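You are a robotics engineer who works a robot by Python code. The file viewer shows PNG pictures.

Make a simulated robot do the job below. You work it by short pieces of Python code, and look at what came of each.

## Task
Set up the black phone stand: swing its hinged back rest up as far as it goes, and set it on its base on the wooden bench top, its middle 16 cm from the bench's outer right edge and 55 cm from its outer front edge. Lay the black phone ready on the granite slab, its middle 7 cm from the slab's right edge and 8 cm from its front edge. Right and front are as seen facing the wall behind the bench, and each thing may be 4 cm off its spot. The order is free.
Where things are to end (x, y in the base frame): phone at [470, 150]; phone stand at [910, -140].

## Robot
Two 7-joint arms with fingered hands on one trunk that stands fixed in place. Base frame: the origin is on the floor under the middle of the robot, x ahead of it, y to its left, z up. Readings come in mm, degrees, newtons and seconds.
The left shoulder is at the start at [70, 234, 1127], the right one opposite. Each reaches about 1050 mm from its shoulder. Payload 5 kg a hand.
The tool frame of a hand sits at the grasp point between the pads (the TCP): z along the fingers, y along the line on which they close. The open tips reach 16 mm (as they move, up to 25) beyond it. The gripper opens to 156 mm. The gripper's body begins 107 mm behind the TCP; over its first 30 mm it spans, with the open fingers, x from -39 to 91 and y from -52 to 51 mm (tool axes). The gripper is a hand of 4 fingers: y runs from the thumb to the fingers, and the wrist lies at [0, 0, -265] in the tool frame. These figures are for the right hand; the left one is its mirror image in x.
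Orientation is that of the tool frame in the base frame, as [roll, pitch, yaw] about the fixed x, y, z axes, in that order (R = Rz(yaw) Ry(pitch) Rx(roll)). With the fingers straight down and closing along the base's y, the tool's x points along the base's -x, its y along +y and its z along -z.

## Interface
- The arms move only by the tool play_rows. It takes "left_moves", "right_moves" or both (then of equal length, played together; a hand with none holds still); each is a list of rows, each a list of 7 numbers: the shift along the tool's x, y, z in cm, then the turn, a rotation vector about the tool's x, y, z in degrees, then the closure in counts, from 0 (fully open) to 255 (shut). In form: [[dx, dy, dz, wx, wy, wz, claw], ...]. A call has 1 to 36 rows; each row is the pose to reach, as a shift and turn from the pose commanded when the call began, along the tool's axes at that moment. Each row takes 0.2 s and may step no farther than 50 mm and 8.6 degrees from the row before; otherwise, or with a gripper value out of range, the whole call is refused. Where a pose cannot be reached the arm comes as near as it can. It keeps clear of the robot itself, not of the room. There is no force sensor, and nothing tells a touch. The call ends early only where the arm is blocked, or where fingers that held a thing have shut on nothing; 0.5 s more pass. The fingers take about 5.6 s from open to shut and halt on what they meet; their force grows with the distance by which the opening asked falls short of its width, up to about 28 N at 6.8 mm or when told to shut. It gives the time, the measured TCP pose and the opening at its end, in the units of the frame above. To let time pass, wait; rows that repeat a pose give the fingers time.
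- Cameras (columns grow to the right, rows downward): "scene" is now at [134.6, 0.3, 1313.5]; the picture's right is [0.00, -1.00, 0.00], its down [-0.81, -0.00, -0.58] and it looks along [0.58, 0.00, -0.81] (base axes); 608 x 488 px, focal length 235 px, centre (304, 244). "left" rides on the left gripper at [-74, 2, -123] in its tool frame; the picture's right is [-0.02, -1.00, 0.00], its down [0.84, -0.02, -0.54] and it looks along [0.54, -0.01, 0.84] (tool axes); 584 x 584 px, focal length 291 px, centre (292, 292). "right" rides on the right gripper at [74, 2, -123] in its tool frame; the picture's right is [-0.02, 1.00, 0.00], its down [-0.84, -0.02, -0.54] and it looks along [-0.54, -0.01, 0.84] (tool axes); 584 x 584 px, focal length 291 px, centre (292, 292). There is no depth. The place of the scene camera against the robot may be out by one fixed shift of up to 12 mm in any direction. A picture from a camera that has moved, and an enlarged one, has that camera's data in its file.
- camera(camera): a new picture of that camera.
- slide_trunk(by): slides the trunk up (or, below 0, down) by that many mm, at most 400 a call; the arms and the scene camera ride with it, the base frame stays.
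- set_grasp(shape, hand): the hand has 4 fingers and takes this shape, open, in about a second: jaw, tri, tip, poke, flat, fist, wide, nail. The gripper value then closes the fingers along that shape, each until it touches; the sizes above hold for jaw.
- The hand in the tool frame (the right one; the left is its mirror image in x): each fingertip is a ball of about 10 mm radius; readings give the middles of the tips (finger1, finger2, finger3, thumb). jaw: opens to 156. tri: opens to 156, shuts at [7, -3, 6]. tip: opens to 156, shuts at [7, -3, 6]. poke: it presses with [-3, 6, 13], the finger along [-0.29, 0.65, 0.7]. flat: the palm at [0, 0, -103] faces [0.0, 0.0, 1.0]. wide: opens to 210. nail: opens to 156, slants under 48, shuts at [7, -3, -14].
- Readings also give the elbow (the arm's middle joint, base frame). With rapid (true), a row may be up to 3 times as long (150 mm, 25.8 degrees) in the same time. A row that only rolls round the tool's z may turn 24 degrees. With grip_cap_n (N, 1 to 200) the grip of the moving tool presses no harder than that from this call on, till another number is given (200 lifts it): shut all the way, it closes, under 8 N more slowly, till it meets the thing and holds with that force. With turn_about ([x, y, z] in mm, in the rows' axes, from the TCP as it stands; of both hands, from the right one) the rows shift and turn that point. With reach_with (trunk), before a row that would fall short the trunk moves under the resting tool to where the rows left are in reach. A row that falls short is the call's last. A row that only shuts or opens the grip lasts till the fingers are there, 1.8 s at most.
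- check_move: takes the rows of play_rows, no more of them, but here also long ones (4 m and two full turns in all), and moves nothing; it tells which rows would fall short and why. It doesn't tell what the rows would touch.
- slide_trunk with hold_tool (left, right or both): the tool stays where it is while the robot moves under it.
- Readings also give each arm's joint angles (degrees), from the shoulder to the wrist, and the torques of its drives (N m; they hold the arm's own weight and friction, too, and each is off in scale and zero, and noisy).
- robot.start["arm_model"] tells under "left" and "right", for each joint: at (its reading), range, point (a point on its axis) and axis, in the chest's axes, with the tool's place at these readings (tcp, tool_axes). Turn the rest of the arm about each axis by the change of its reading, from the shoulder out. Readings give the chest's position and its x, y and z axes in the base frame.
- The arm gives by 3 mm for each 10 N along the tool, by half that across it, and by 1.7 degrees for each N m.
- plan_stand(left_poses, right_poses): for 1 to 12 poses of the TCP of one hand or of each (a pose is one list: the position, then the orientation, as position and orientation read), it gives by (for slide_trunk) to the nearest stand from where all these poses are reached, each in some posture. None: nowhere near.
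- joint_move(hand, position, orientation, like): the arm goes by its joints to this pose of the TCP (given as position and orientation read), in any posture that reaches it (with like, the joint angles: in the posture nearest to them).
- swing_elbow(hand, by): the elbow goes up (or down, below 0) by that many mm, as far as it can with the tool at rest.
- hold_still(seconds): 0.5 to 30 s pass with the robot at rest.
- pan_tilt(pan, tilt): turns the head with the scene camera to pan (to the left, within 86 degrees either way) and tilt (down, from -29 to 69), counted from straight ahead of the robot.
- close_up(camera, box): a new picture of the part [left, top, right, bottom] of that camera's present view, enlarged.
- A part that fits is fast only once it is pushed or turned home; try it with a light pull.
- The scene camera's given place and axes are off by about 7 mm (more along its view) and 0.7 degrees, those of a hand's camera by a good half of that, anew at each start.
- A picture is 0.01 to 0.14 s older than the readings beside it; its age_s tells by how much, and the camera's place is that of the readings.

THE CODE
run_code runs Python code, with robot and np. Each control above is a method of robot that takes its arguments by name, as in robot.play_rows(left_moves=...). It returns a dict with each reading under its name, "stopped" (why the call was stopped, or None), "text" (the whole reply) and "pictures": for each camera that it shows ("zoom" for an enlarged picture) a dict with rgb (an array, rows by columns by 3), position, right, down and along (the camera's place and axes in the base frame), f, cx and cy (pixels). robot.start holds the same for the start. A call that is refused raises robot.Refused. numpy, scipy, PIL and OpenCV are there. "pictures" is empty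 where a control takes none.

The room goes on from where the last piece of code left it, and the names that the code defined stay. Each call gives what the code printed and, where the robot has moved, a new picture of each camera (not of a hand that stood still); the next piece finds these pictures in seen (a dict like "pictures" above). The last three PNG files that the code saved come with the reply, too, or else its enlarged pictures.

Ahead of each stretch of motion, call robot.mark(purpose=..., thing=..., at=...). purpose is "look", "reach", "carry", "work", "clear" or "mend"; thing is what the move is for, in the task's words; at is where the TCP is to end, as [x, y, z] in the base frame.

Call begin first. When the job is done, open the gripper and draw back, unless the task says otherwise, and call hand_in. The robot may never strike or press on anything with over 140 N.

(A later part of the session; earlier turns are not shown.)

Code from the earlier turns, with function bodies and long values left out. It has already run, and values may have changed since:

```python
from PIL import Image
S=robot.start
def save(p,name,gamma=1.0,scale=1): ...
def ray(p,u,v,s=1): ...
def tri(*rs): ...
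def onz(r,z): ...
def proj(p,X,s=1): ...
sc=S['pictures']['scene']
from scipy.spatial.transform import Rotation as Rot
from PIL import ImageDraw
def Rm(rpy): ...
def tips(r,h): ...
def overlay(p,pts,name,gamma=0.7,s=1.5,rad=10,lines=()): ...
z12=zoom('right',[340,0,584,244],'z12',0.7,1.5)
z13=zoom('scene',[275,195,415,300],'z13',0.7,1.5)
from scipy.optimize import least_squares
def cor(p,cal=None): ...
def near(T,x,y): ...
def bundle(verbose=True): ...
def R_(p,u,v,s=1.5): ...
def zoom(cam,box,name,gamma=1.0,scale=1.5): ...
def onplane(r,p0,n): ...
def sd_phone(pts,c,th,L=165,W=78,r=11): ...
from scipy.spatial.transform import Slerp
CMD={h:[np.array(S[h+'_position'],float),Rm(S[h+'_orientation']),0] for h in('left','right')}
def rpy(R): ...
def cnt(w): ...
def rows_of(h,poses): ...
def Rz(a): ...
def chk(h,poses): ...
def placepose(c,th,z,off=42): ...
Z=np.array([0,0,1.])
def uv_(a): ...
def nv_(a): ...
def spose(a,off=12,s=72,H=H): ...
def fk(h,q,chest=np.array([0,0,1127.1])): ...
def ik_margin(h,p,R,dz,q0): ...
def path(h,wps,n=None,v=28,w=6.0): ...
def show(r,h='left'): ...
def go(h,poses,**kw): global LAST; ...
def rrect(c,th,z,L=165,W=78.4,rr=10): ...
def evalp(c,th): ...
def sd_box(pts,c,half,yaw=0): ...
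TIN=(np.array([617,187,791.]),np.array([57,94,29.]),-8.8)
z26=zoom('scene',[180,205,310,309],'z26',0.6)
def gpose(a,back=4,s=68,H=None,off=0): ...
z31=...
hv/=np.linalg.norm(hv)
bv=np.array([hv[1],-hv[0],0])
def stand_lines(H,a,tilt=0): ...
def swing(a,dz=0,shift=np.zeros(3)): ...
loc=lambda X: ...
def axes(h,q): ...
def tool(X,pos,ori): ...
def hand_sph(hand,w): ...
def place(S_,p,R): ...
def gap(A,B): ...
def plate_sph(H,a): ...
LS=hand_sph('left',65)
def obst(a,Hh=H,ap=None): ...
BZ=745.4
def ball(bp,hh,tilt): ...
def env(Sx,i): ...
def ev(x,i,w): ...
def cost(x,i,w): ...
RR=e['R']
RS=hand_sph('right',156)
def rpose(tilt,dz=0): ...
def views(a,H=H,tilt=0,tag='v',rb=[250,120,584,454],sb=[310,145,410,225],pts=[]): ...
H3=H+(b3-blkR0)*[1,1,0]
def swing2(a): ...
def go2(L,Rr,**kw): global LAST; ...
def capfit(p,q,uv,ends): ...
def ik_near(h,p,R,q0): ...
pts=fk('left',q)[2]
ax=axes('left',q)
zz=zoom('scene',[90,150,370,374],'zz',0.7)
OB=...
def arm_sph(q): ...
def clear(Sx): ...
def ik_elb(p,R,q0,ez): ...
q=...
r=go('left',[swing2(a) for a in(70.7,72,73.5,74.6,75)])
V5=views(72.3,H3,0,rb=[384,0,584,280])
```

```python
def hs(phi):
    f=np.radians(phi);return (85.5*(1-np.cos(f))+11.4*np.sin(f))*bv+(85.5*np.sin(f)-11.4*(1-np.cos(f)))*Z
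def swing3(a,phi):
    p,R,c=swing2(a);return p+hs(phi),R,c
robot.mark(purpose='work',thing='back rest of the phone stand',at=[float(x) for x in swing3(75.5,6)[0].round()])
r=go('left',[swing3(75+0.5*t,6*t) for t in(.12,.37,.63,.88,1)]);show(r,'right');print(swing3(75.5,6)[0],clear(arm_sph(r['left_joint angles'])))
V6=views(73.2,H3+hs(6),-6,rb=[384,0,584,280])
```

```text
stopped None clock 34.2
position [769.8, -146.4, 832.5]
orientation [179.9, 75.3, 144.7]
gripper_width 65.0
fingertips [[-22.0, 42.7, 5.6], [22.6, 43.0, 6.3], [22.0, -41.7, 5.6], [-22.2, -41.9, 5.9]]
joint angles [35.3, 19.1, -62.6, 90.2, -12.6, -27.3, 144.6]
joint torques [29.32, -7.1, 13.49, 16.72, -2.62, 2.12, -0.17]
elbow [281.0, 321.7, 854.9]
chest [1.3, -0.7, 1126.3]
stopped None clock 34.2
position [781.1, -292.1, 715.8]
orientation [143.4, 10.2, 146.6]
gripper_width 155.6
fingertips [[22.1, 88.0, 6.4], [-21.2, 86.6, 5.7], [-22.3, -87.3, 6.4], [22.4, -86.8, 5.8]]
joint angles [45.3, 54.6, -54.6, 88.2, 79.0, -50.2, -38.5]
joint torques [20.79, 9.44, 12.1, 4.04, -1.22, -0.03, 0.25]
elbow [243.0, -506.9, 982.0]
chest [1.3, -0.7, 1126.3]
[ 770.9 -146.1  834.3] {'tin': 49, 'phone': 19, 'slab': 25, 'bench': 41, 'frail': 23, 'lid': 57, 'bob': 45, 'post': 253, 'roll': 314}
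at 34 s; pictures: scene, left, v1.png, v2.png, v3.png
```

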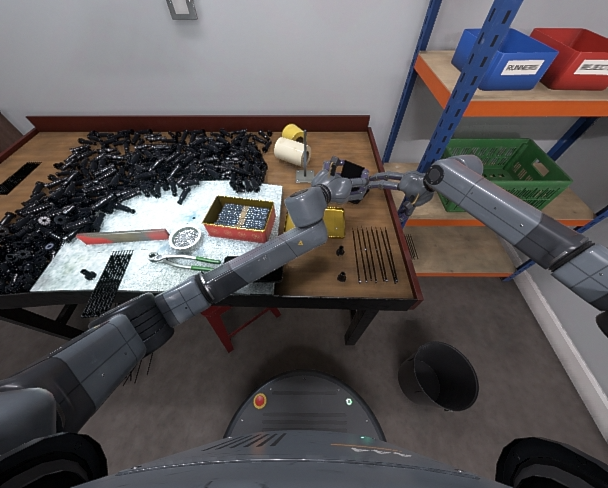

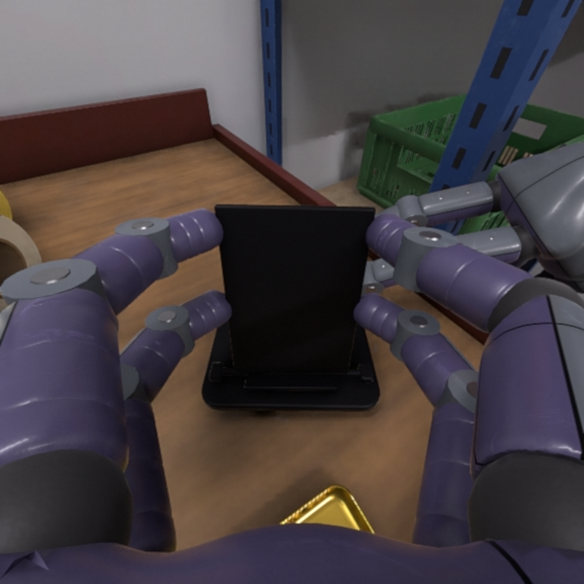

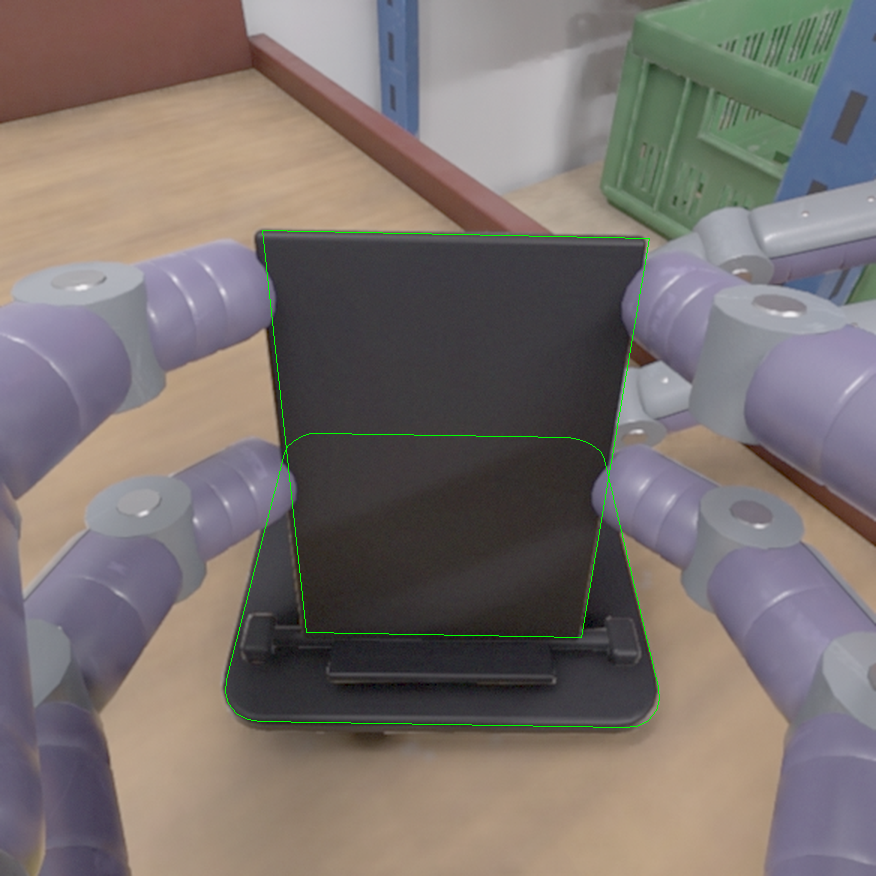

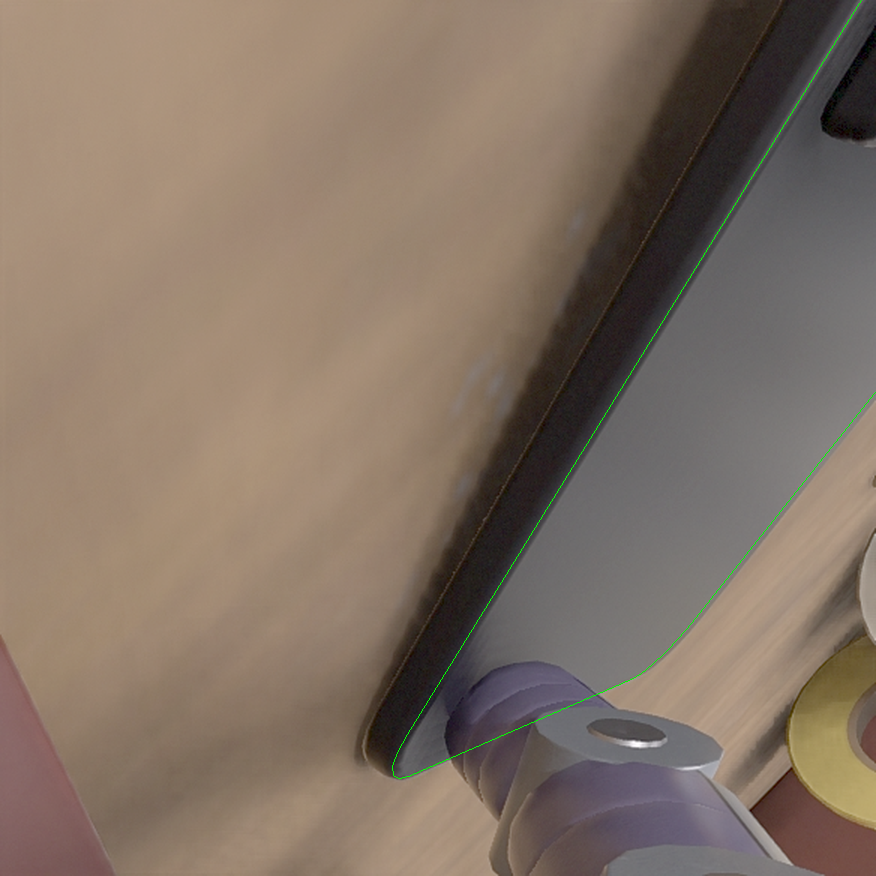

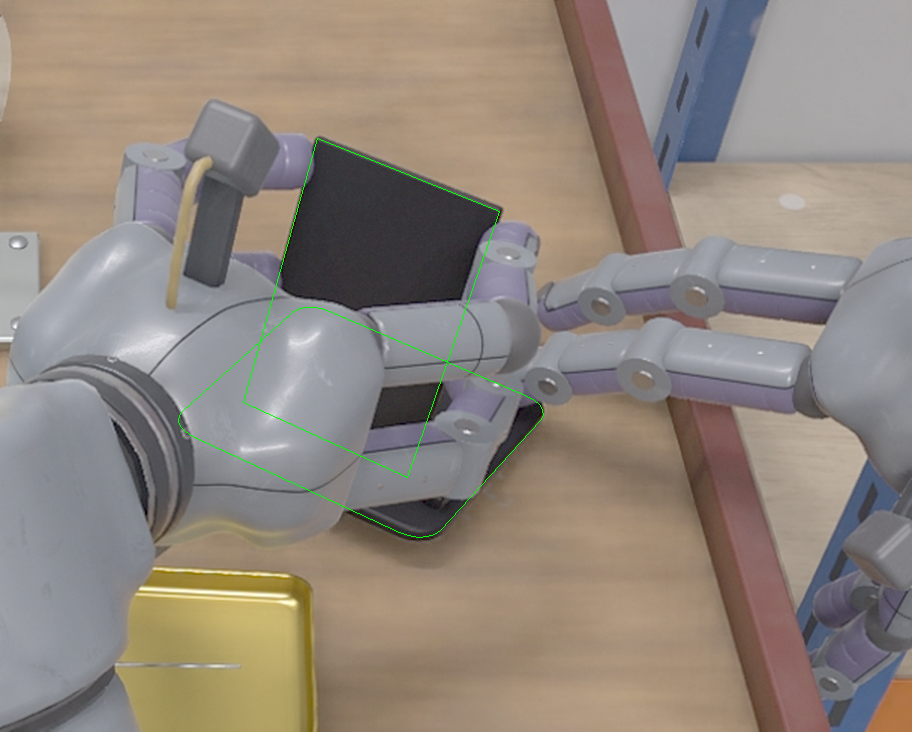

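```python
robot.mark(purpose='work',thing='back rest of the phone stand',at=[float(x) for x in swing3(76,12)[0].round()])
T=(.12,.37,.63,.88,1)
r=go2([swing3(75.5+0.5*t,6+6*t) for t in T],[(rpose(0,-5.5+0.7*t)+2.0*t*bv,RR,0) for t in T]);print(swing3(76,12)[0],clear(arm_sph(r['left_joint angles'])))
V7=views(73.7,H3+hs(12),-12,rb=[384,0,584,280])
```

```text
stopped None clock 35.7
position [772.0, -146.8, 839.3]
orientation [179.2, 75.5, 144.0]
gripper_width 65.1
fingertips [[-22.0, 42.7, 5.6], [22.6, 43.0, 6.3], [22.0, -41.7, 5.6], [-22.2, -41.9, 5.9]]
joint angles [35.9, 19.0, -62.5, 90.6, -12.0, -27.8, 144.1]
joint torques [31.45, -9.26, 14.82, 18.92, -3.08, 2.83, 0.01]
elbow [282.1, 320.6, 860.4]
chest [1.3, -0.7, 1126.3]
stopped None clock 35.7
position [782.4, -294.1, 719.9]
orientation [142.9, 10.2, 146.5]
gripper_width 155.8
fingertips [[21.5, 90.7, 5.0], [-21.2, 86.6, 5.7], [-22.3, -87.3, 6.4], [22.2, -87.6, 6.1]]
joint angles [45.4, 54.7, -54.2, 88.0, 79.8, -50.2, -39.1]
joint torques [18.4, 9.06, 10.02, 3.17, -1.24, -0.28, 0.15]
elbow [243.5, -506.0, 979.3]
chest [1.3, -0.7, 1126.3]
[ 772.5 -147.3  843.1] {'tin': 49, 'phone': 25, 'slab': 28, 'bench': 44, 'frail': 27, 'lid': 62, 'bob': 50, 'post': 251, 'roll': 314}
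at 36 s; pictures: scene, right, left, v1.png, v2.png, v3.png
```

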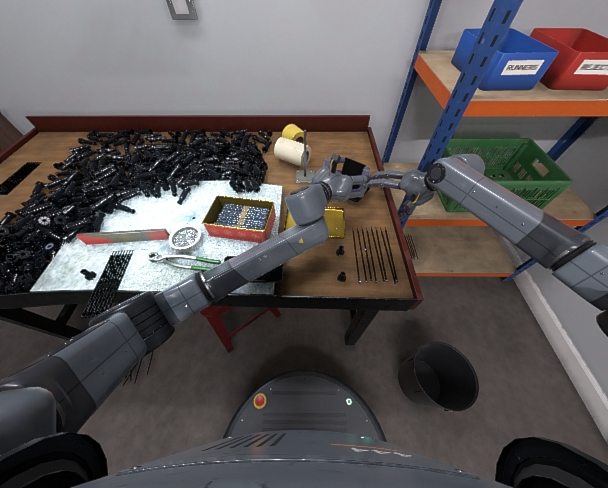

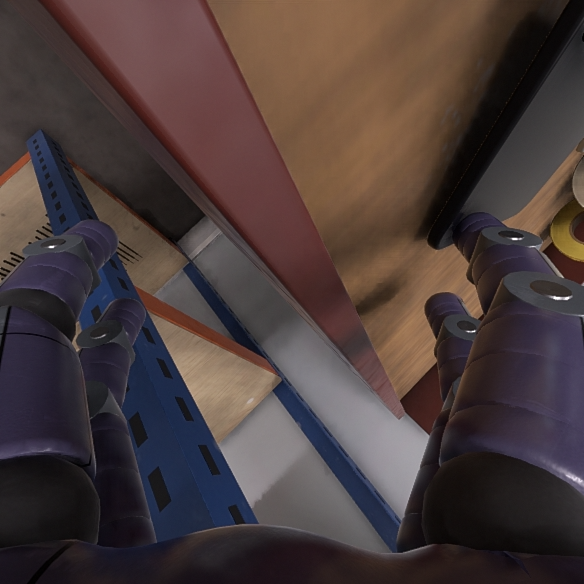

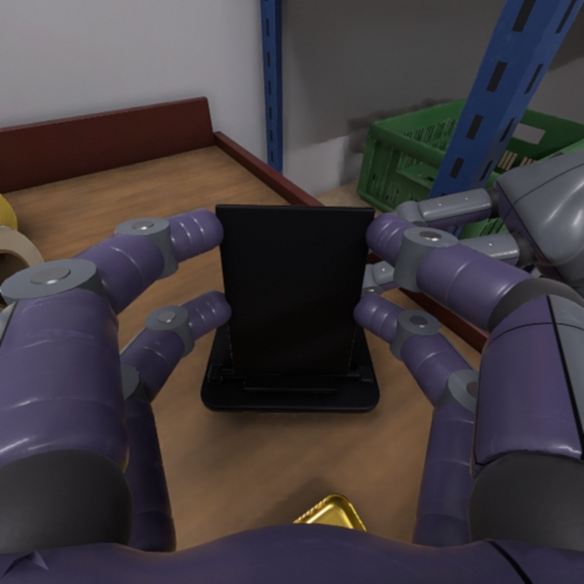

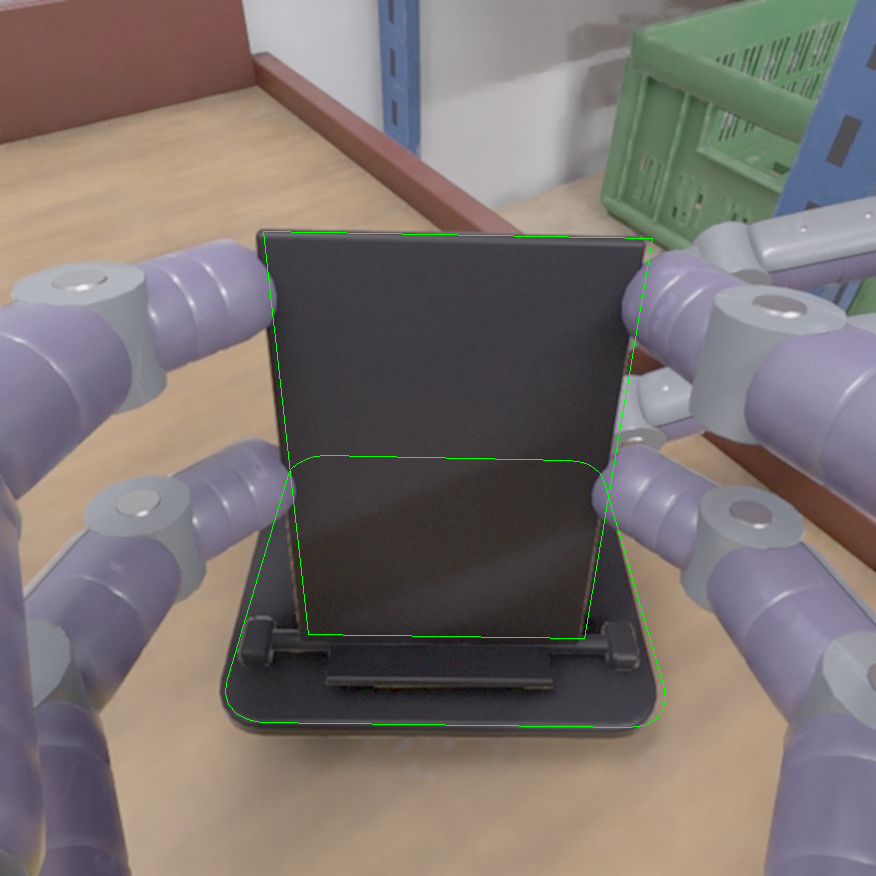

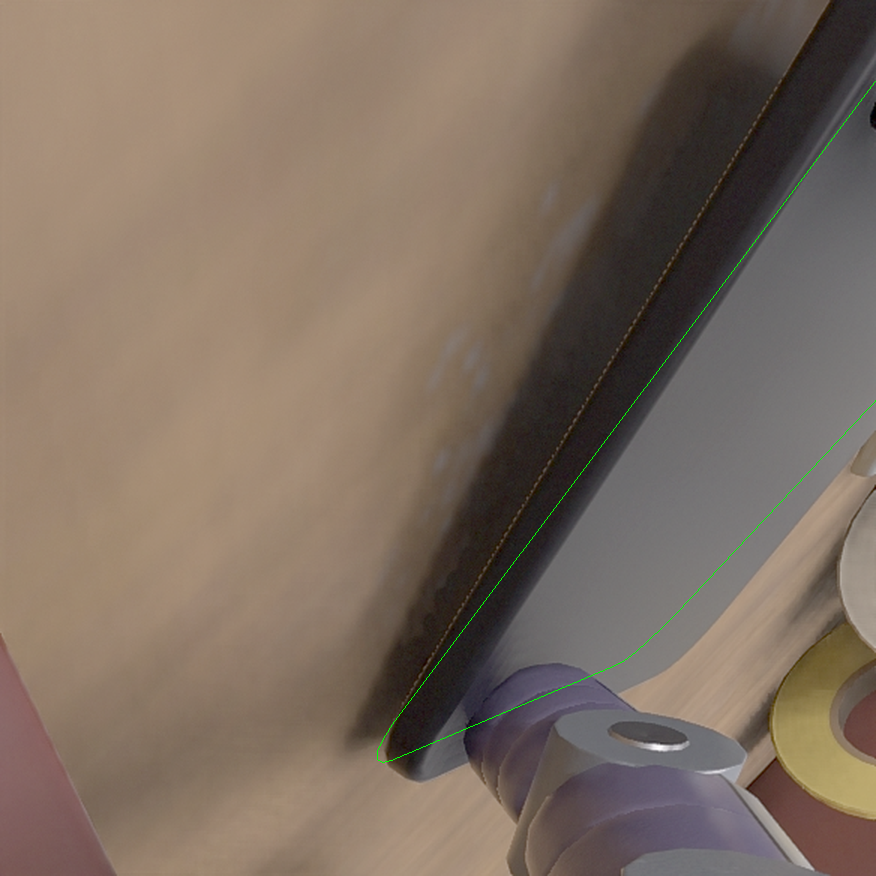

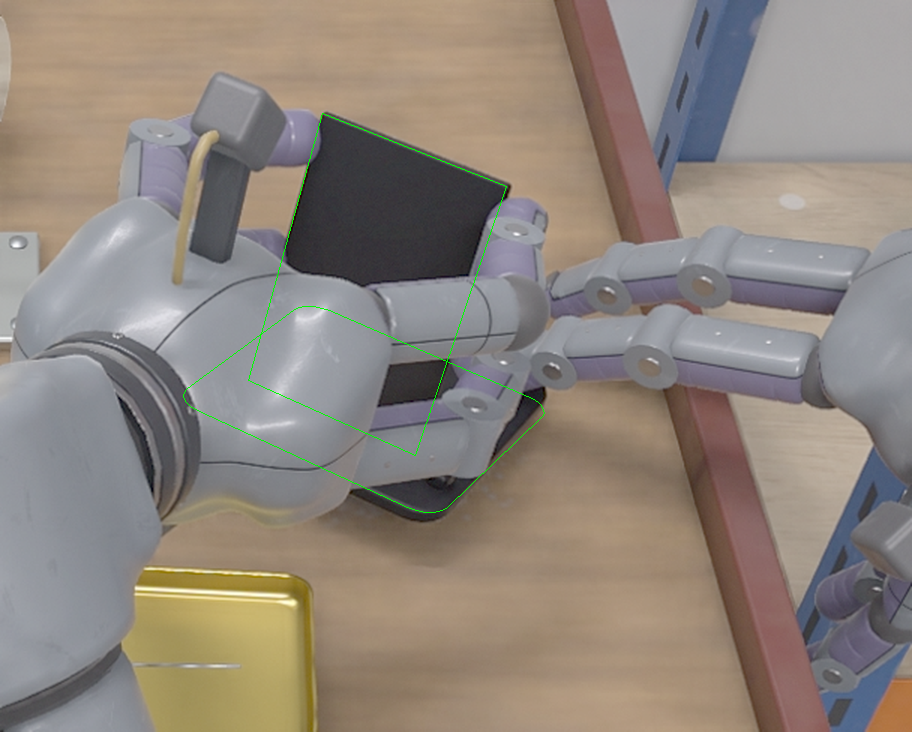

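```python
def tilt_from(p,a,b):
    X=[onplane(R_(p,*uv),H3-55.3*hv,hv) for uv in(a,b)];d=loc(X[1])-loc(X[0])
    return np.degrees(np.arctan2(d[2],d[0])),loc(X[0]),loc(X[1])
def edge_line(p,guess):
    # fit the bright/dark border between the base's top face and its side
    g=p['rgb'].astype(float).mean(2)**0.5;(u0,v0),(u1,v1)=np.array(guess)/1.5;pts=[]
    for v in range(int(v0),int(v1),2):
        u=int(u0+(u1-u0)*(v-v0)/(v1-v0));seg=p['rgb'][v,u-7:u+8].astype(float);s=seg[:,0]-seg[:,2]
        pts.append((u-7+np.argmin(np.diff(s)),v))
    pts=np.array(pts,float);c=np.polyfit(pts[:,1],pts[:,0],1)
    for _ in range(3):
        m=np.abs(np.polyval(c,pts[:,1])-pts[:,0])<2;c=np.polyfit(pts[m,1],pts[m,0],1)
    return [(np.polyval(c,v)*1.5,v*1.5) for v in(v0,v1)]
for n,V,gs in(('V5',V5,[(664,50),(410,635)]),('V6',V6,[(748,50),(412,640)]),('V7',V7,[(798,50),(440,650)])):
    e=edge_line(V[1],gs);print(n,np.round(e),tilt_from(V[1],*e))
# block front faces relative to the hand, V6 against V7
I=np.hstack([V[0]['rgb'][390:500,135:250] for V in(V5,V6,V7)]);Image.fromarray((255*(I/255.)**0.45).astype(np.uint8)).resize((1380,440),Image.LANCZOS).save('a.png')
```

```text
V5 [[660.  50.]
 [406. 635.]] (np.float64(0.641640926080236), array([ -1.7, -54.9, -14.9]), array([ 59.5, -54.9, -14.2]))
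V6 [[754.  50.]
 [416. 640.]] (np.float64(-5.779456702477668), array([ -1.4, -54.9,  -4.7]), array([ 60.3, -54.9, -11. ]))
V7 [[800.  50.]
 [437. 650.]] (np.float64(-6.408274353360662), array([  0.4, -54.9,   2.8]), array([ 61.9, -54.9,  -4.1]))
at 36 s; pictures: a.png
```

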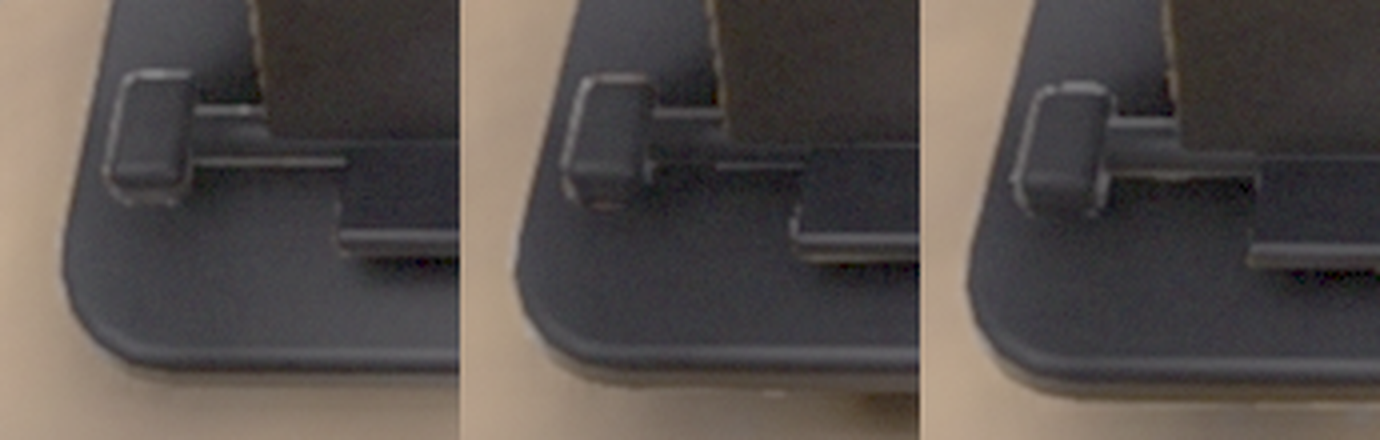

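```python
def tpose(a,dpsi,dz=0,c=(910,-140)):
    p,R,_=swing2(a);Q=Rz(dpsi);Ht=np.array([c[0],c[1],H3[2]])-30*(Q@bv)
    return Ht+Q@(p-H3)+[0,0,dz],Q@R,166
qn=np.array(LAST['left_joint angles'],float)
for dpsi in(-20,0,20,35,50,65):
    for ez in(830,860,900,940,980,1020):
        p,R,_=tpose(83,dpsi);q=ik_elb(p,R,qn,ez);f=fk('left',q)
        cl=clear(arm_sph(q));k=sorted(cl,key=cl.get)[:3]
        print(dpsi,ez,q.round(),'err',round(np.linalg.norm(f[0]-p),1),'elb',f[2][3].round(),{a:cl[a] for a in k})
```

```text
-20 830 [ 42.  -8.  -8.  38. -91.  43. 174.] err 3.1 elb [328. 181. 893.] {'tin': -59, 'slab': -22, 'bench': -5}
-20 860 [ 43.  -8.  -8.  37. -90.  43. 173.] err 1.8 elb [330. 181. 895.] {'tin': -59, 'slab': -22, 'bench': -5}
-20 900 [ 45.  -3. -23.  36. -74.  39. 172.] err 0.0 elb [338. 203. 900.] {'tin': -57, 'slab': -22, 'bench': -5}
-20 940 [ 56.  12. -73.  45.  -8.  25. 153.] err 0.0 elb [366. 276. 940.] {'tin': -44, 'slab': -15, 'lid': 0}
-20 980 [ 65.  16. -93.  52.  29.  21. 133.] err 0.0 elb [384. 298. 980.] {'tin': -34, 'slab': 1, 'lid': 5}
-20 1020 [  74.   16. -108.   56.   57.   23.  118.] err 0.0 elb [ 399.  300. 1020.] {'tin': -21, 'slab': 18, 'lid': 19}
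0 830 [ 30.  -9. -25.  70.  30. -19.  65.] err 0.3 elb [266. 165. 842.] {'tin': 15, 'phone': 20, 'slab': 21}
0 860 [ 37.   4. -47.  64.  -2.  -7. 121.] err 0.0 elb [300. 235. 860.] {'tin': -2, 'phone': 6, 'slab': 15}
0 900 [ 41.   7. -51.  57. -52.   0. 177.] err 0.8 elb [316. 253. 875.] {'tin': -45, 'lid': -18, 'slab': -8}
0 940 [  55.   16.  -66.   56. -123.   -2.  268.] err 0.0 elb [361. 301. 940.] {'tin': 1, 'lid': 40, 'slab': 49}
0 980 [ 64.  17. -87.  54. -89. -12. 253.] err 0.0 elb [382. 308. 980.] {'tin': -8, 'slab': 29, 'lid': 38}
0 1020 [  73.   17. -104.   55.  -77.  -18.  256.] err 0.0 elb [ 398.  305. 1020.] {'tin': 0, 'slab': 33, 'lid': 40}
20 830 [ 29. -14. -28.  56. -70. -16. 164.] err 0.4 elb [257. 136. 845.] {'lid': -18, 'phone': -10, 'frail': -7}
20 860 [ 37.  -2. -49.  57. -59. -25. 178.] err 0.0 elb [298. 198. 860.] {'lid': -20, 'phone': -13, 'bench': -6}
20 900 [ 48.   7. -71.  58. -47. -33. 191.] err 0.0 elb [340. 243. 900.] {'lid': -19, 'bench': -5, 'tin': -2}
20 940 [ 58.  10. -87.  59. -39. -38. 200.] err 0.0 elb [368. 261. 940.] {'lid': -16, 'tin': -13, 'bench': -1}
20 980 [  66.   10. -101.   60.  -32.  -42.  209.] err 0.0 elb [389. 266. 980.] {'lid': -11, 'tin': -2, 'bench': 3}
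20 1020 [  74.    9. -114.   61.  -25.  -44.  217.] err 0.0 elb [ 405.  260. 1020.] {'lid': -5, 'tin': 9, 'bench': 9}
35 830 [ 33. -20. -29.  47. -86. -34. 180.] err 1.4 elb [269. 101. 868.] {'bob': -26, 'lid': -20, 'bench': -6}
35 860 [ 33. -20. -29.  46. -86. -34. 181.] err 0.4 elb [270. 100. 869.] {'bob': -26, 'lid': -19, 'bench': -6}
35 900 [ 47.  -5. -67.  48. -49. -49. 189.] err 0.0 elb [333. 172. 900.] {'lid': -20, 'bench': -5, 'bob': -4}
35 940 [ 58.  -1. -88.  51. -32. -55. 197.] err 0.0 elb [366. 194. 940.] {'lid': -17, 'bench': -3, 'bob': 12}
35 980 [  67.   -0. -104.   53.  -19.  -58.  205.] err 0.0 elb [389. 200. 980.] {'lid': -14, 'bench': 1, 'bob': 21}
35 1020 [  75.   -2. -118.   55.   -8.  -60.  212.] err 0.0 elb [ 404.  194. 1020.] {'lid': -9, 'bench': 6, 'bob': 28}
50 830 [ 42. -28. -26.  28. -93. -51. 191.] err 6.6 elb [295.  55. 922.] {'bob': -6, 'bench': -3, 'lid': 10}
50 860 [ 43. -29. -25.  26. -94. -51. 192.] err 5.0 elb [297.  53. 927.] {'bob': -4, 'bench': -3, 'lid': 11}
50 900 [ 44. -30. -22.  24. -97. -51. 193.] err 2.8 elb [300.  49. 933.] {'bench': -3, 'bob': -2, 'lid': 12}
50 940 [  45.  -32.  -12.   21. -108.  -50.  195.] err 0.2 elb [301.  41. 942.] {'bench': -3, 'bob': 2, 'lid': 14}
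50 980 [  65.  -18. -108.   30.   -8.  -67.  204.] err 0.0 elb [360.  97. 980.] {'bench': 1, 'lid': 12, 'bob': 15}
50 1020 [ 62. -42. -77. -17. -45. -47. 214.] err 0.0 elb [ 284.  -25. 1020.] {'bench': 7, 'lid': 15, 'bob': 20}
65 830 [  64.  -37. -199.    7.   89.  -65.  207.] err 26.0 elb [313.  29. 975.] {'bench': 13, 'bob': 44, 'lid': 50}
65 860 [  65.  -38. -200.    9.   90.  -65.  208.] err 25.3 elb [315.  27. 980.] {'bench': 13, 'bob': 46, 'lid': 51}
65 900 [  67.  -38. -200.   11.   91.  -64.  209.] err 24.6 elb [317.  24. 988.] {'bench': 14, 'bob': 48, 'lid': 52}
65 940 [  69.  -39. -200.   14.   91.  -64.  210.] err 24.0 elb [319.  21. 996.] {'bench': 16, 'bob': 51, 'lid': 54}
65 980 [  70.  -40. -199.   16.   91.  -64.  211.] err 23.6 elb [ 321.   18. 1005.] {'bench': 17, 'bob': 53, 'lid': 55}
65 1020 [  73.  -40. -197.   19.   90.  -64.  213.] err 23.5 elb [ 324.   16. 1014.] {'bench': 19, 'lid': 56, 'bob': 56}
at 36 s; pictures: none, as the robot has not moved
```

```python
from scipy.spatial import ConvexHull
def arm_parts(q):
    P_,R_2,pts=fk('left',q);ax=axes('left',q);a=ax[5];f=-ax[4];g=np.cross(f,a)
    W=pts[5];J=W-f*((W-pts[4])@f);th=np.linspace(0,2*np.pi,16,endpoint=False)[:,None]
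    ring=lambda c,u,v,r:c+r*(np.cos(th)*u+np.sin(th)*v)
    end=np.vstack([ring(W+o*a,f,g,rr) for o,rr in((50,38),(90,38),(101,27))])
    rect=np.array([[s*38,o] for s in(-1,-.5,0,.5,1) for o in(50,97)]+[[s*38,74] for s in(-1,1)])
    bar=np.vstack([J+(W-J)*t+np.outer(rect[:,0],g)+np.outer(rect[:,1]*t+(rect[:,1]-74)*1.55*(1-t),a) for t in np.linspace(0.1,1,16)])
    z=R_2[:,2];y=np.cross(z,a)
    wr=np.vstack([ring(W+o*a,z,y,42) for o in(-45,0,45)]+[ring(W+60*z,a,y,45)])
    e=pts[3];fo=np.vstack([ring(e+(J-e)*t,a,g,rr) for t,rr in((0,65),(.35,62),(.6,50),(1,44))])
    return [end,bar,wr,fo]
def draw_arm(p,q,name,s=1.5):
    im=Image.fromarray((255*(p['rgb']/255.)**0.7).astype(np.uint8));im=im.resize((int(im.width*s),int(im.height*s)),Image.LANCZOS);D=ImageDraw.Draw(im)
    for part in arm_parts(q):
        uv=np.array([proj(cor(p),X,s) for X in part]);v=ConvexHull(uv).vertices
        D.line([tuple(uv[i]) for i in list(v)+[v[0]]],fill=(0,255,0))
    im.save(name+'.png')
zz2=zoom('scene',[90,150,370,374],'zz',0.7)
draw_arm(zz2,qn,'zz');draw_arm(z26,[55.7,65.6,-67.2,138.2,74.3,-94.3,69.5],'a');draw_arm(sc,S['left_joint angles'],'b')
def clear2(q):
    X=np.vstack(arm_parts(q))-[0,0,3];return {k:round(float(sd_box(X,*v).min())) for k,v in OB.items()}
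print(clear2(qn))
def jac(q):
    P_,R_2,pts=fk('left',q);ax=axes('left',q);return np.vstack([np.cross(ax,P_-pts).T/1000,ax.T]),P_,R_2
def follow(ps,q):
    q=np.array(q,float);out=[]
    for p,R,_ in ps:
        for it in range(12):
            J,P_,R_2=jac(q);e=np.r_[(p-P_)/1000,Rot.from_matrix(R@R_2.T).as_rotvec()]
            q=q+np.degrees(J.T@np.linalg.solve(J@J.T+1e-6*np.eye(6),e))*(0.35 if it<6 else 1)
        out.append(q.copy())
    return out
def carry(dpsi,c,a=83):
    p1,R1,_=tpose(a,dpsi,0,c);p0,R0,_=CMD['left'];sl=Slerp([0,1],Rot.from_matrix([R0,R1]))
    return path('left',[((p0+p1)/2+[0,0,28],sl(.55).as_matrix(),166),(p1+[0,0,12],R1,166),(p1,R1,166)],n=16)
for c in((910,-140),(898,-152)):
  for dpsi in(-15,-10,-5,0,5,10,15,20):
    Q=follow(carry(dpsi,c),qn);cl=[clear2(q) for q in Q];m={k:min(x[k] for x in cl) for k in cl[0]};k=sorted(m,key=m.get)[:3]
    print(c,dpsi,Q[-1].round(),fk('left',Q[-1])[2][3].round(),{a:m[a] for a in k})
```

```text
{'tin': 46, 'phone': 41, 'slab': 54, 'bench': 58, 'frail': 58, 'lid': 63, 'bob': 55, 'post': 231, 'roll': 295}
(910, -140) -15 [ 56.  15. -76.  55.   9.  14. 139.] [361. 295. 938.] {'tin': -23, 'lid': 2, 'slab': 4}
(910, -140) -10 [ 50.  14. -67.  58.   2.   6. 138.] [344. 286. 911.] {'tin': -24, 'lid': 0, 'slab': 10}
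(910, -140) -5 [ 44.  10. -58.  61.  -7.   0. 138.] [325. 269. 886.] {'tin': -20, 'lid': -1, 'bench': 14}
(910, -140) 0 [ 39.   6. -50.  61. -18.  -4. 140.] [307. 244. 866.] {'tin': -9, 'lid': -2, 'bench': 12}
(910, -140) 5 [ 35.   1. -44.  61. -30.  -8. 144.] [291. 216. 852.] {'lid': -5, 'tin': 2, 'bench': 10}
(910, -140) 10 [ 32.  -4. -38.  60. -45. -11. 152.] [278. 190. 846.] {'lid': -7, 'bench': 7, 'tin': 16}
(910, -140) 15 [ 33.  -5. -39.  58. -58. -16. 166.] [279. 185. 847.] {'lid': -8, 'bench': 6, 'phone': 25}
(910, -140) 20 [ 35.  -4. -45.  57. -61. -24. 175.] [290. 188. 855.] {'lid': -8, 'bench': 7, 'bob': 28}
(898, -152) -15 [ 54.  15. -74.  58.   8.  11. 139.] [356. 296. 930.] {'tin': -25, 'lid': 3, 'slab': 7}
(898, -152) -10 [ 48.  13. -65.  61.   0.   4. 138.] [337. 285. 903.] {'tin': -21, 'lid': 0, 'slab': 14}
(898, -152) -5 [ 42.  10. -57.  63.  -9.  -1. 139.] [318. 265. 879.] {'tin': -13, 'lid': -1, 'bench': 13}
(898, -152) 0 [ 37.   5. -50.  63. -20.  -6. 141.] [300. 240. 860.] {'tin': -8, 'lid': -3, 'bench': 12}
(898, -152) 5 [ 34.   0. -44.  63. -32.  -9. 146.] [284. 213. 847.] {'lid': -5, 'tin': 9, 'bench': 9}
(898, -152) 10 [ 31.  -4. -40.  61. -47. -12. 154.] [273. 190. 842.] {'lid': -8, 'bench': 7, 'phone': 17}
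(898, -152) 15 [ 32.  -4. -42.  60. -58. -18. 167.] [277. 187. 845.] {'lid': -7, 'bench': 6, 'phone': 23}
(898, -152) 20 [ 35.  -4. -47.  58. -60. -26. 175.] [286. 187. 852.] {'lid': -8, 'bench': 7, 'bob': 15}
at 36 s; pictures: zz.png, a.png, b.png
```

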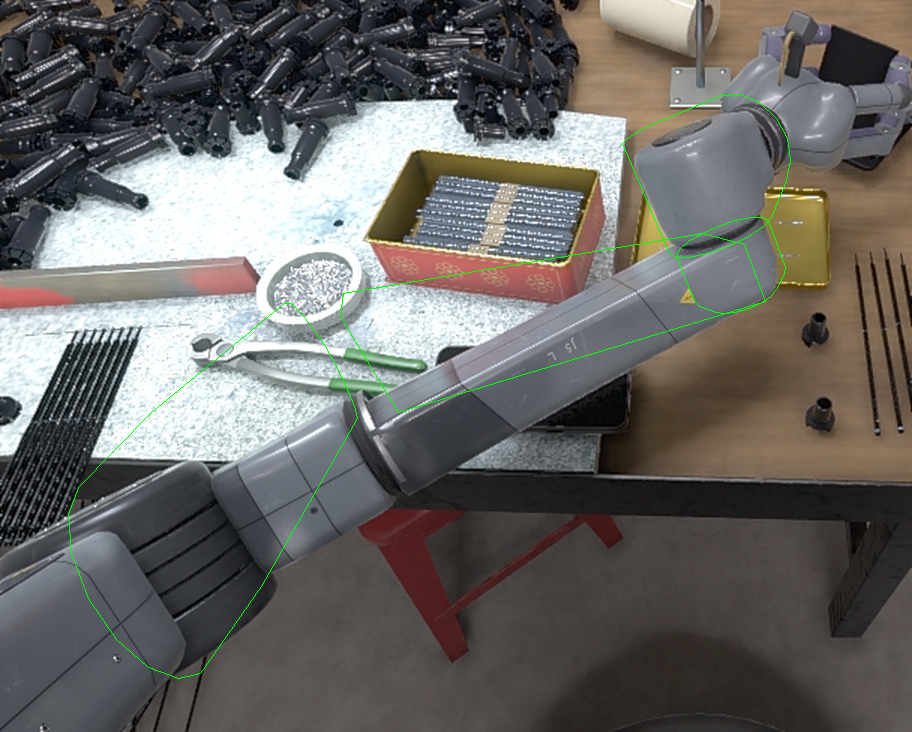

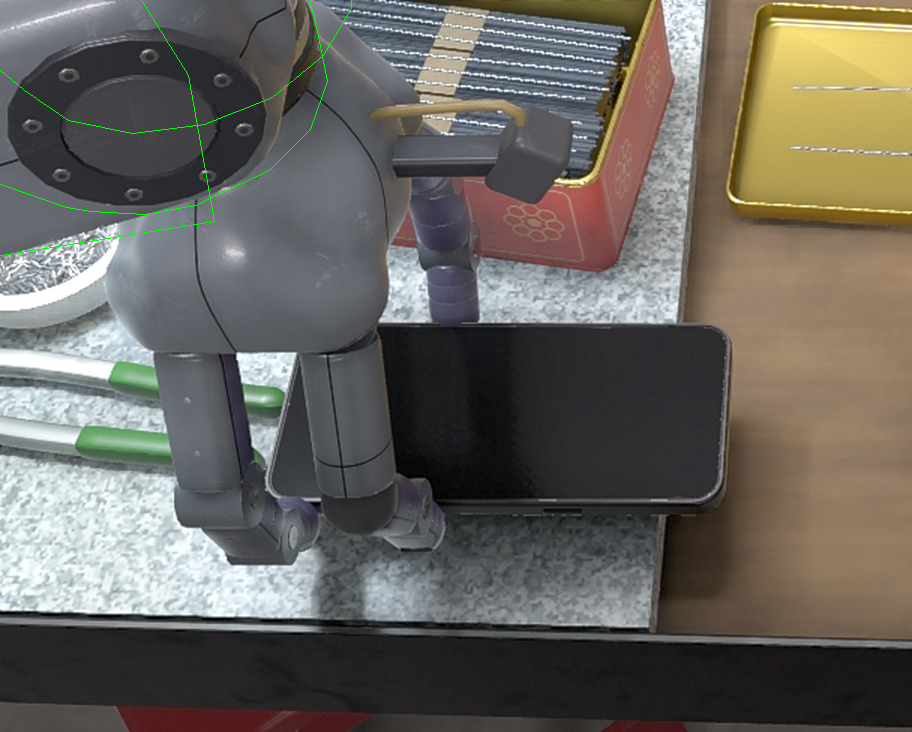

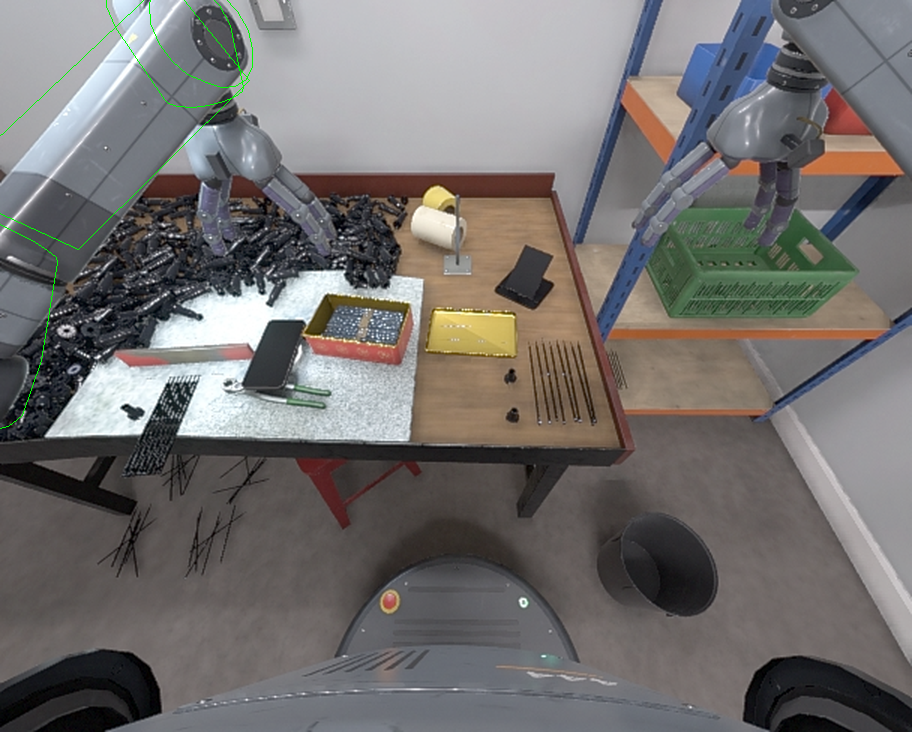

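```python
def arm_parts(q,dz=0):
    P_,R_2,pts=fk('left',q,np.array([0,0,1127.1+dz]));ax=axes('left',q);a=ax[5];f=-ax[4];g=np.cross(f,a)
    W=pts[5];J=pts[4];th=np.linspace(0,2*np.pi,16,endpoint=False)[:,None]
    ring=lambda c,u,v,r:c+r*(np.cos(th)*u+np.sin(th)*v)
    end=np.vstack([ring(W+o*a,f,g,rr) for o,rr in((50,36),(88,36),(101,26))])
    E=W+74*a;sq=lambda x:np.sign(x)*np.abs(x)**0.55
    bar=np.vstack([J+(E-J)*t+sq(np.cos(th))*(42-6*t)*g+sq(np.sin(th))*(42-17*t)*a for t in np.linspace(0,1,18)])
    z=R_2[:,2];y=np.cross(z,a)
    wr=np.vstack([ring(W+o*a,z,y,40) for o in(-42,0,45)]+[ring(W+60*z,a,y,36)])
    e=pts[3];fo=np.vstack([ring(e+(J-e)*t,a,g,rr) for t,rr in((0,62),(.35,60),(.6,48),(1,44))])
    return [end,bar,wr,fo]
draw_arm(zz2,qn,'zz');draw_arm(sc,S['left_joint angles'],'b')
print(clear2(qn),(fk('left',qn)[2][4]-fk('left',qn)[2][5])@axes('left',qn)[5])
for n,uv in dict(RL=(86,94),RR=(452,112),FR=(455,297),FL=(57,274)).items(): print(n,onz(R_(z13,*uv),758))
print('lid rim',tri(R_(z13,452,295),R_(z12,660,420)))
for a in(83,80):
 for c in((903,-147),):
  for dpsi in(0,5,10,15,20,30,40):
    Q=follow(carry(dpsi,c,a),qn);cl=[clear2(q) for q in Q];m={k:min(x[k] for x in cl) for k in cl[0]};k=sorted(m,key=m.get)[:4]
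    print(a,c,dpsi,Q[-1].round(),fk('left',Q[-1])[2][3].round(),{b:m[b] for b in k})
```

```text
{'tin': 49, 'phone': 22, 'slab': 27, 'bench': 43, 'frail': 26, 'lid': 66, 'bob': 55, 'post': 237, 'roll': 300} 67.89782000000007
RL [706.7  55.1 758. ]
RR [ 694.5 -129.4  758. ]
FR [ 577.3 -120.   758. ]
FL [590.1  63.  758. ]
lid rim (array([ 579.5, -118.7,  757.1]), [0.3, 0.3])
83 (903, -147) 0 [ 38.   5. -50.  62. -19.  -5. 141.] [303. 242. 862.] {'tin': -7, 'phone': -3, 'lid': 2, 'slab': 6}
83 (903, -147) 5 [ 34.   1. -44.  62. -31.  -8. 145.] [287. 214. 849.] {'phone': -5, 'lid': -1, 'slab': 0, 'frail': 2}
83 (903, -147) 10 [ 32.  -4. -39.  61. -46. -11. 153.] [275. 190. 843.] {'lid': -6, 'phone': -5, 'slab': -5, 'frail': -5}
83 (903, -147) 15 [ 32.  -4. -41.  59. -58. -17. 167.] [278. 186. 846.] {'lid': -8, 'phone': -5, 'slab': -4, 'frail': -1}
83 (903, -147) 20 [ 35.  -4. -46.  58. -60. -25. 175.] [288. 188. 854.] {'lid': -8, 'phone': -5, 'slab': 2, 'frail': 4}
83 (903, -147) 30 [ 39.  -7. -53.  52. -61. -39. 182.] [301. 165. 870.] {'lid': -7, 'bob': -2, 'phone': 2, 'bench': 7}
83 (903, -147) 40 [ 43. -14. -55.  42. -61. -50. 187.] [312. 125. 894.] {'bob': -4, 'lid': 3, 'bench': 7, 'phone': 9}
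80 (903, -147) 0 [ 42.   8. -56.  64. -12.  -9. 141.] [318. 256. 877.] {'tin': -4, 'phone': 13, 'lid': 15, 'slab': 21}
80 (903, -147) 5 [ 38.   4. -51.  63. -23. -13. 146.] [304. 233. 863.] {'tin': 3, 'phone': 4, 'lid': 12, 'slab': 14}
80 (903, -147) 10 [ 36.   1. -48.  62. -35. -17. 152.] [295. 213. 856.] {'phone': -1, 'lid': 8, 'slab': 10, 'frail': 15}
80 (903, -147) 15 [ 36.  -1. -48.  61. -44. -22. 161.] [294. 201. 856.] {'phone': -2, 'lid': 6, 'slab': 9, 'frail': 13}
80 (903, -147) 20 [ 37.  -3. -50.  59. -49. -28. 168.] [298. 192. 861.] {'phone': 0, 'lid': 5, 'slab': 11, 'frail': 15}
80 (903, -147) 30 [ 40.  -7. -54.  53. -53. -40. 177.] [307. 165. 875.] {'bob': 4, 'lid': 5, 'phone': 11, 'slab': 19}
80 (903, -147) 40 [ 44. -14. -56.  43. -55. -51. 183.] [315. 124. 898.] {'bob': 6, 'phone': 14, 'lid': 15, 'frail': 16}
at 36 s; pictures: zz.png, b.png
```

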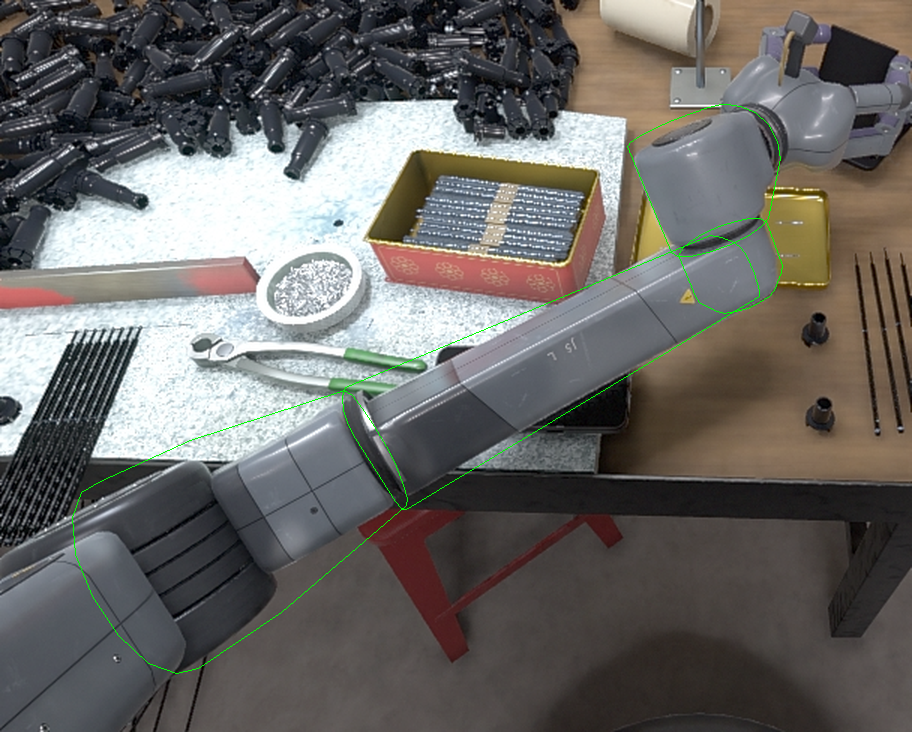

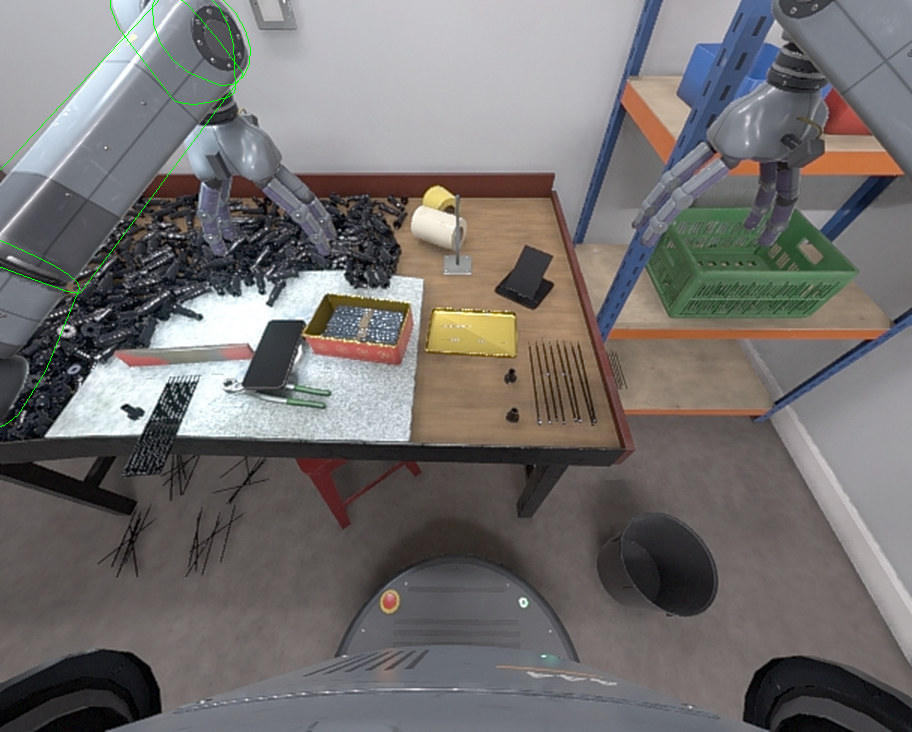

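```python
def tpose2(a,dpsi,dz=0,c=(908,-142),plate=80):
    # hand at pitch a, base's rear edge on the bench, hinge at its stop
    phi=plate-(a-2.9);p,R,_=swing3(a,phi);Q=Rz(dpsi);Ht=np.array([c[0],c[1],H3[2]])-31*(Q@bv)
    return Ht+Q@(p-H3)+[0,0,dz],Q@R,166
def carry(dpsi,a=76,end=5,n=15):
    p1,R1,_=tpose2(a,dpsi);p0,R0,_=CMD['left'];sl=Slerp([0,1],Rot.from_matrix([R0,R1]))
    return path('left',[((p0+p1)/2+[0,0,20],sl(.55).as_matrix(),166),(p1+[-3,0,14],sl(.99).as_matrix(),166),(p1+[0,0,end],R1,166)],n=n)
for a in(76,75):
  for dpsi in(10,15,20,25,30,35):
    ps=carry(dpsi,a);ps.append((ps[-1][0]+[0,0,-15]-9*Rz(dpsi)@bv,ps[-1][1],166))
    Q=follow(ps,qn);cl=[clear2(q) for q in Q];m={k:min(x[k] for x in cl) for k in cl[0]};k=sorted(m,key=m.get)[:4]
    print(a,dpsi,Q[-1].round(),fk('left',Q[-1])[2][3].round(),{b:m[b] for b in k},clear(place(hand_sph('left',95),*ps[-1][:2]))['post'])
RE=Rz(16)@RR;pe=np.array([700,-350,850.])
ret=path('right',[(rpose(0,14)-8*hv,RR,0),(rpose(0,50)-48*hv,Rz(4)@RR,0),(pe,RE,0)],n=12)
O7=np.vstack([place(LS,*swing3(76,12)[:2]),plate_sph(H3+hs(12),73)])
for p,R,c in ret:
    Sx=place(RS,p,R);print(p,round(gap(Sx,O7)),np.round(env(Sx,0)),loc(Sx[0,:3]),Sx[1,:3])
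cam=dict(position=pe+RE@[74,2,-123],right=RE@[-.02,1,0],down=RE@[-.84,-.02,-.54],along=RE@[-.54,-.01,.84],f=291,cx=292,cy=292)
print([proj(cam,X) for X in([850,-190,745],[950,-205,745],[895,-175,860])])
```

```text
76 10 [ 41.   5. -55.  65. -21. -23. 149.] [314. 238. 872.] {'tin': 14, 'phone': 17, 'frail': 27, 'slab': 28} 24
76 15 [ 40.   2. -54.  64. -29. -27. 155.] [310. 221. 868.] {'phone': 14, 'slab': 25, 'tin': 26, 'lid': 26} 32
76 20 [ 40.  -0. -54.  62. -35. -32. 160.] [309. 205. 869.] {'phone': 14, 'slab': 24, 'lid': 24, 'frail': 26} 38
76 25 [ 40.  -3. -54.  59. -40. -37. 165.] [310. 189. 872.] {'phone': 16, 'lid': 23, 'slab': 26, 'frail': 26} 45
76 30 [ 41.  -6. -55.  56. -43. -43. 170.] [312. 171. 879.] {'phone': 19, 'lid': 23, 'bob': 23, 'slab': 24} 50
76 35 [ 43.  -9. -56.  51. -46. -47. 173.] [315. 151. 887.] {'bob': 18, 'phone': 19, 'slab': 22, 'frail': 22} 55
75 10 [ 42.   6. -57.  66. -18. -24. 148.] [319. 241. 878.] {'tin': 16, 'phone': 23, 'frail': 27, 'slab': 28} 25
75 15 [ 41.   3. -55.  64. -26. -29. 154.] [314. 223. 873.] {'phone': 19, 'tin': 27, 'frail': 27, 'slab': 28} 32
75 20 [ 41.  -0. -55.  62. -32. -33. 159.] [313. 207. 873.] {'phone': 19, 'frail': 27, 'slab': 28, 'lid': 30} 38
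75 25 [ 41.  -3. -55.  59. -37. -38. 164.] [313. 190. 876.] {'phone': 20, 'frail': 26, 'slab': 27, 'lid': 29} 45
75 30 [ 42.  -6. -56.  56. -40. -43. 168.] [315. 171. 881.] {'phone': 22, 'slab': 26, 'frail': 26, 'bob': 28} 50
75 35 [ 43.  -9. -56.  51. -43. -48. 172.] [318. 151. 890.] {'phone': 21, 'slab': 24, 'frail': 24, 'bob': 24} 55
[ 780.2 -293.9  718.1] 47 [ 8. 18. 40.] [ 73.5 -40.4   3.2] [ 832.2 -238.5  768.1]
[ 777.4 -296.3  727.2] 43 [17. 23. 42.] [ 72.6 -43.9  12.3] [ 829.4 -240.9  777.2]
[ 771.8 -302.5  740. ] 41 [30. 27. 45.] [ 71.4 -52.4  25. ] [ 823.7 -247.   789.9]
[ 763.9 -315.7  752.4] 46 [42. 31. 50.] [ 71.  -68.4  37.5] [ 814.5 -259.   802.4]
[ 755.1 -328.3  764.6] 50 [55. 40. 56.] [ 68.8 -84.9  49.7] [ 803.9 -270.   814.5]
[ 746.1 -334.9  778.4] 53 [68. 51. 63.] [ 63.  -96.7  63.5] [ 792.9 -275.   828.4]
[ 736.6 -340.2  793.1] 56 [83. 64. 69.] [  55.9 -108.    78.2] [ 781.4 -278.8  843.1]
[ 726.7 -344.7  808.5] 55 [95. 79. 76.] [  47.7 -119.1   93.6] [ 769.  -281.5  858.5]
[ 716.3 -348.   824.7] 57 [101.  95.  84.] [  38.3 -129.8  109.7] [ 755.8 -283.1  874.6]
[ 707.4 -349.6  838.6] 62 [108. 104.  90.] [  29.4 -138.2  123.7] [ 744.3 -283.2  888.5]
[ 701.8 -350.   847.2] 67 [111. 106.  93.] [  23.6 -143.   132.2] [ 737.1 -282.7  897.1]
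[ 700. -350.  850.] 69 [113. 107.  94.] [  21.6 -144.5  135.1] [ 734.7 -282.4  899.9]
[array([364., 245.]), array([354.4, 299.5]), array([444.6, 315.3])]
at 36 s; pictures: none, as the robot has not moved
```

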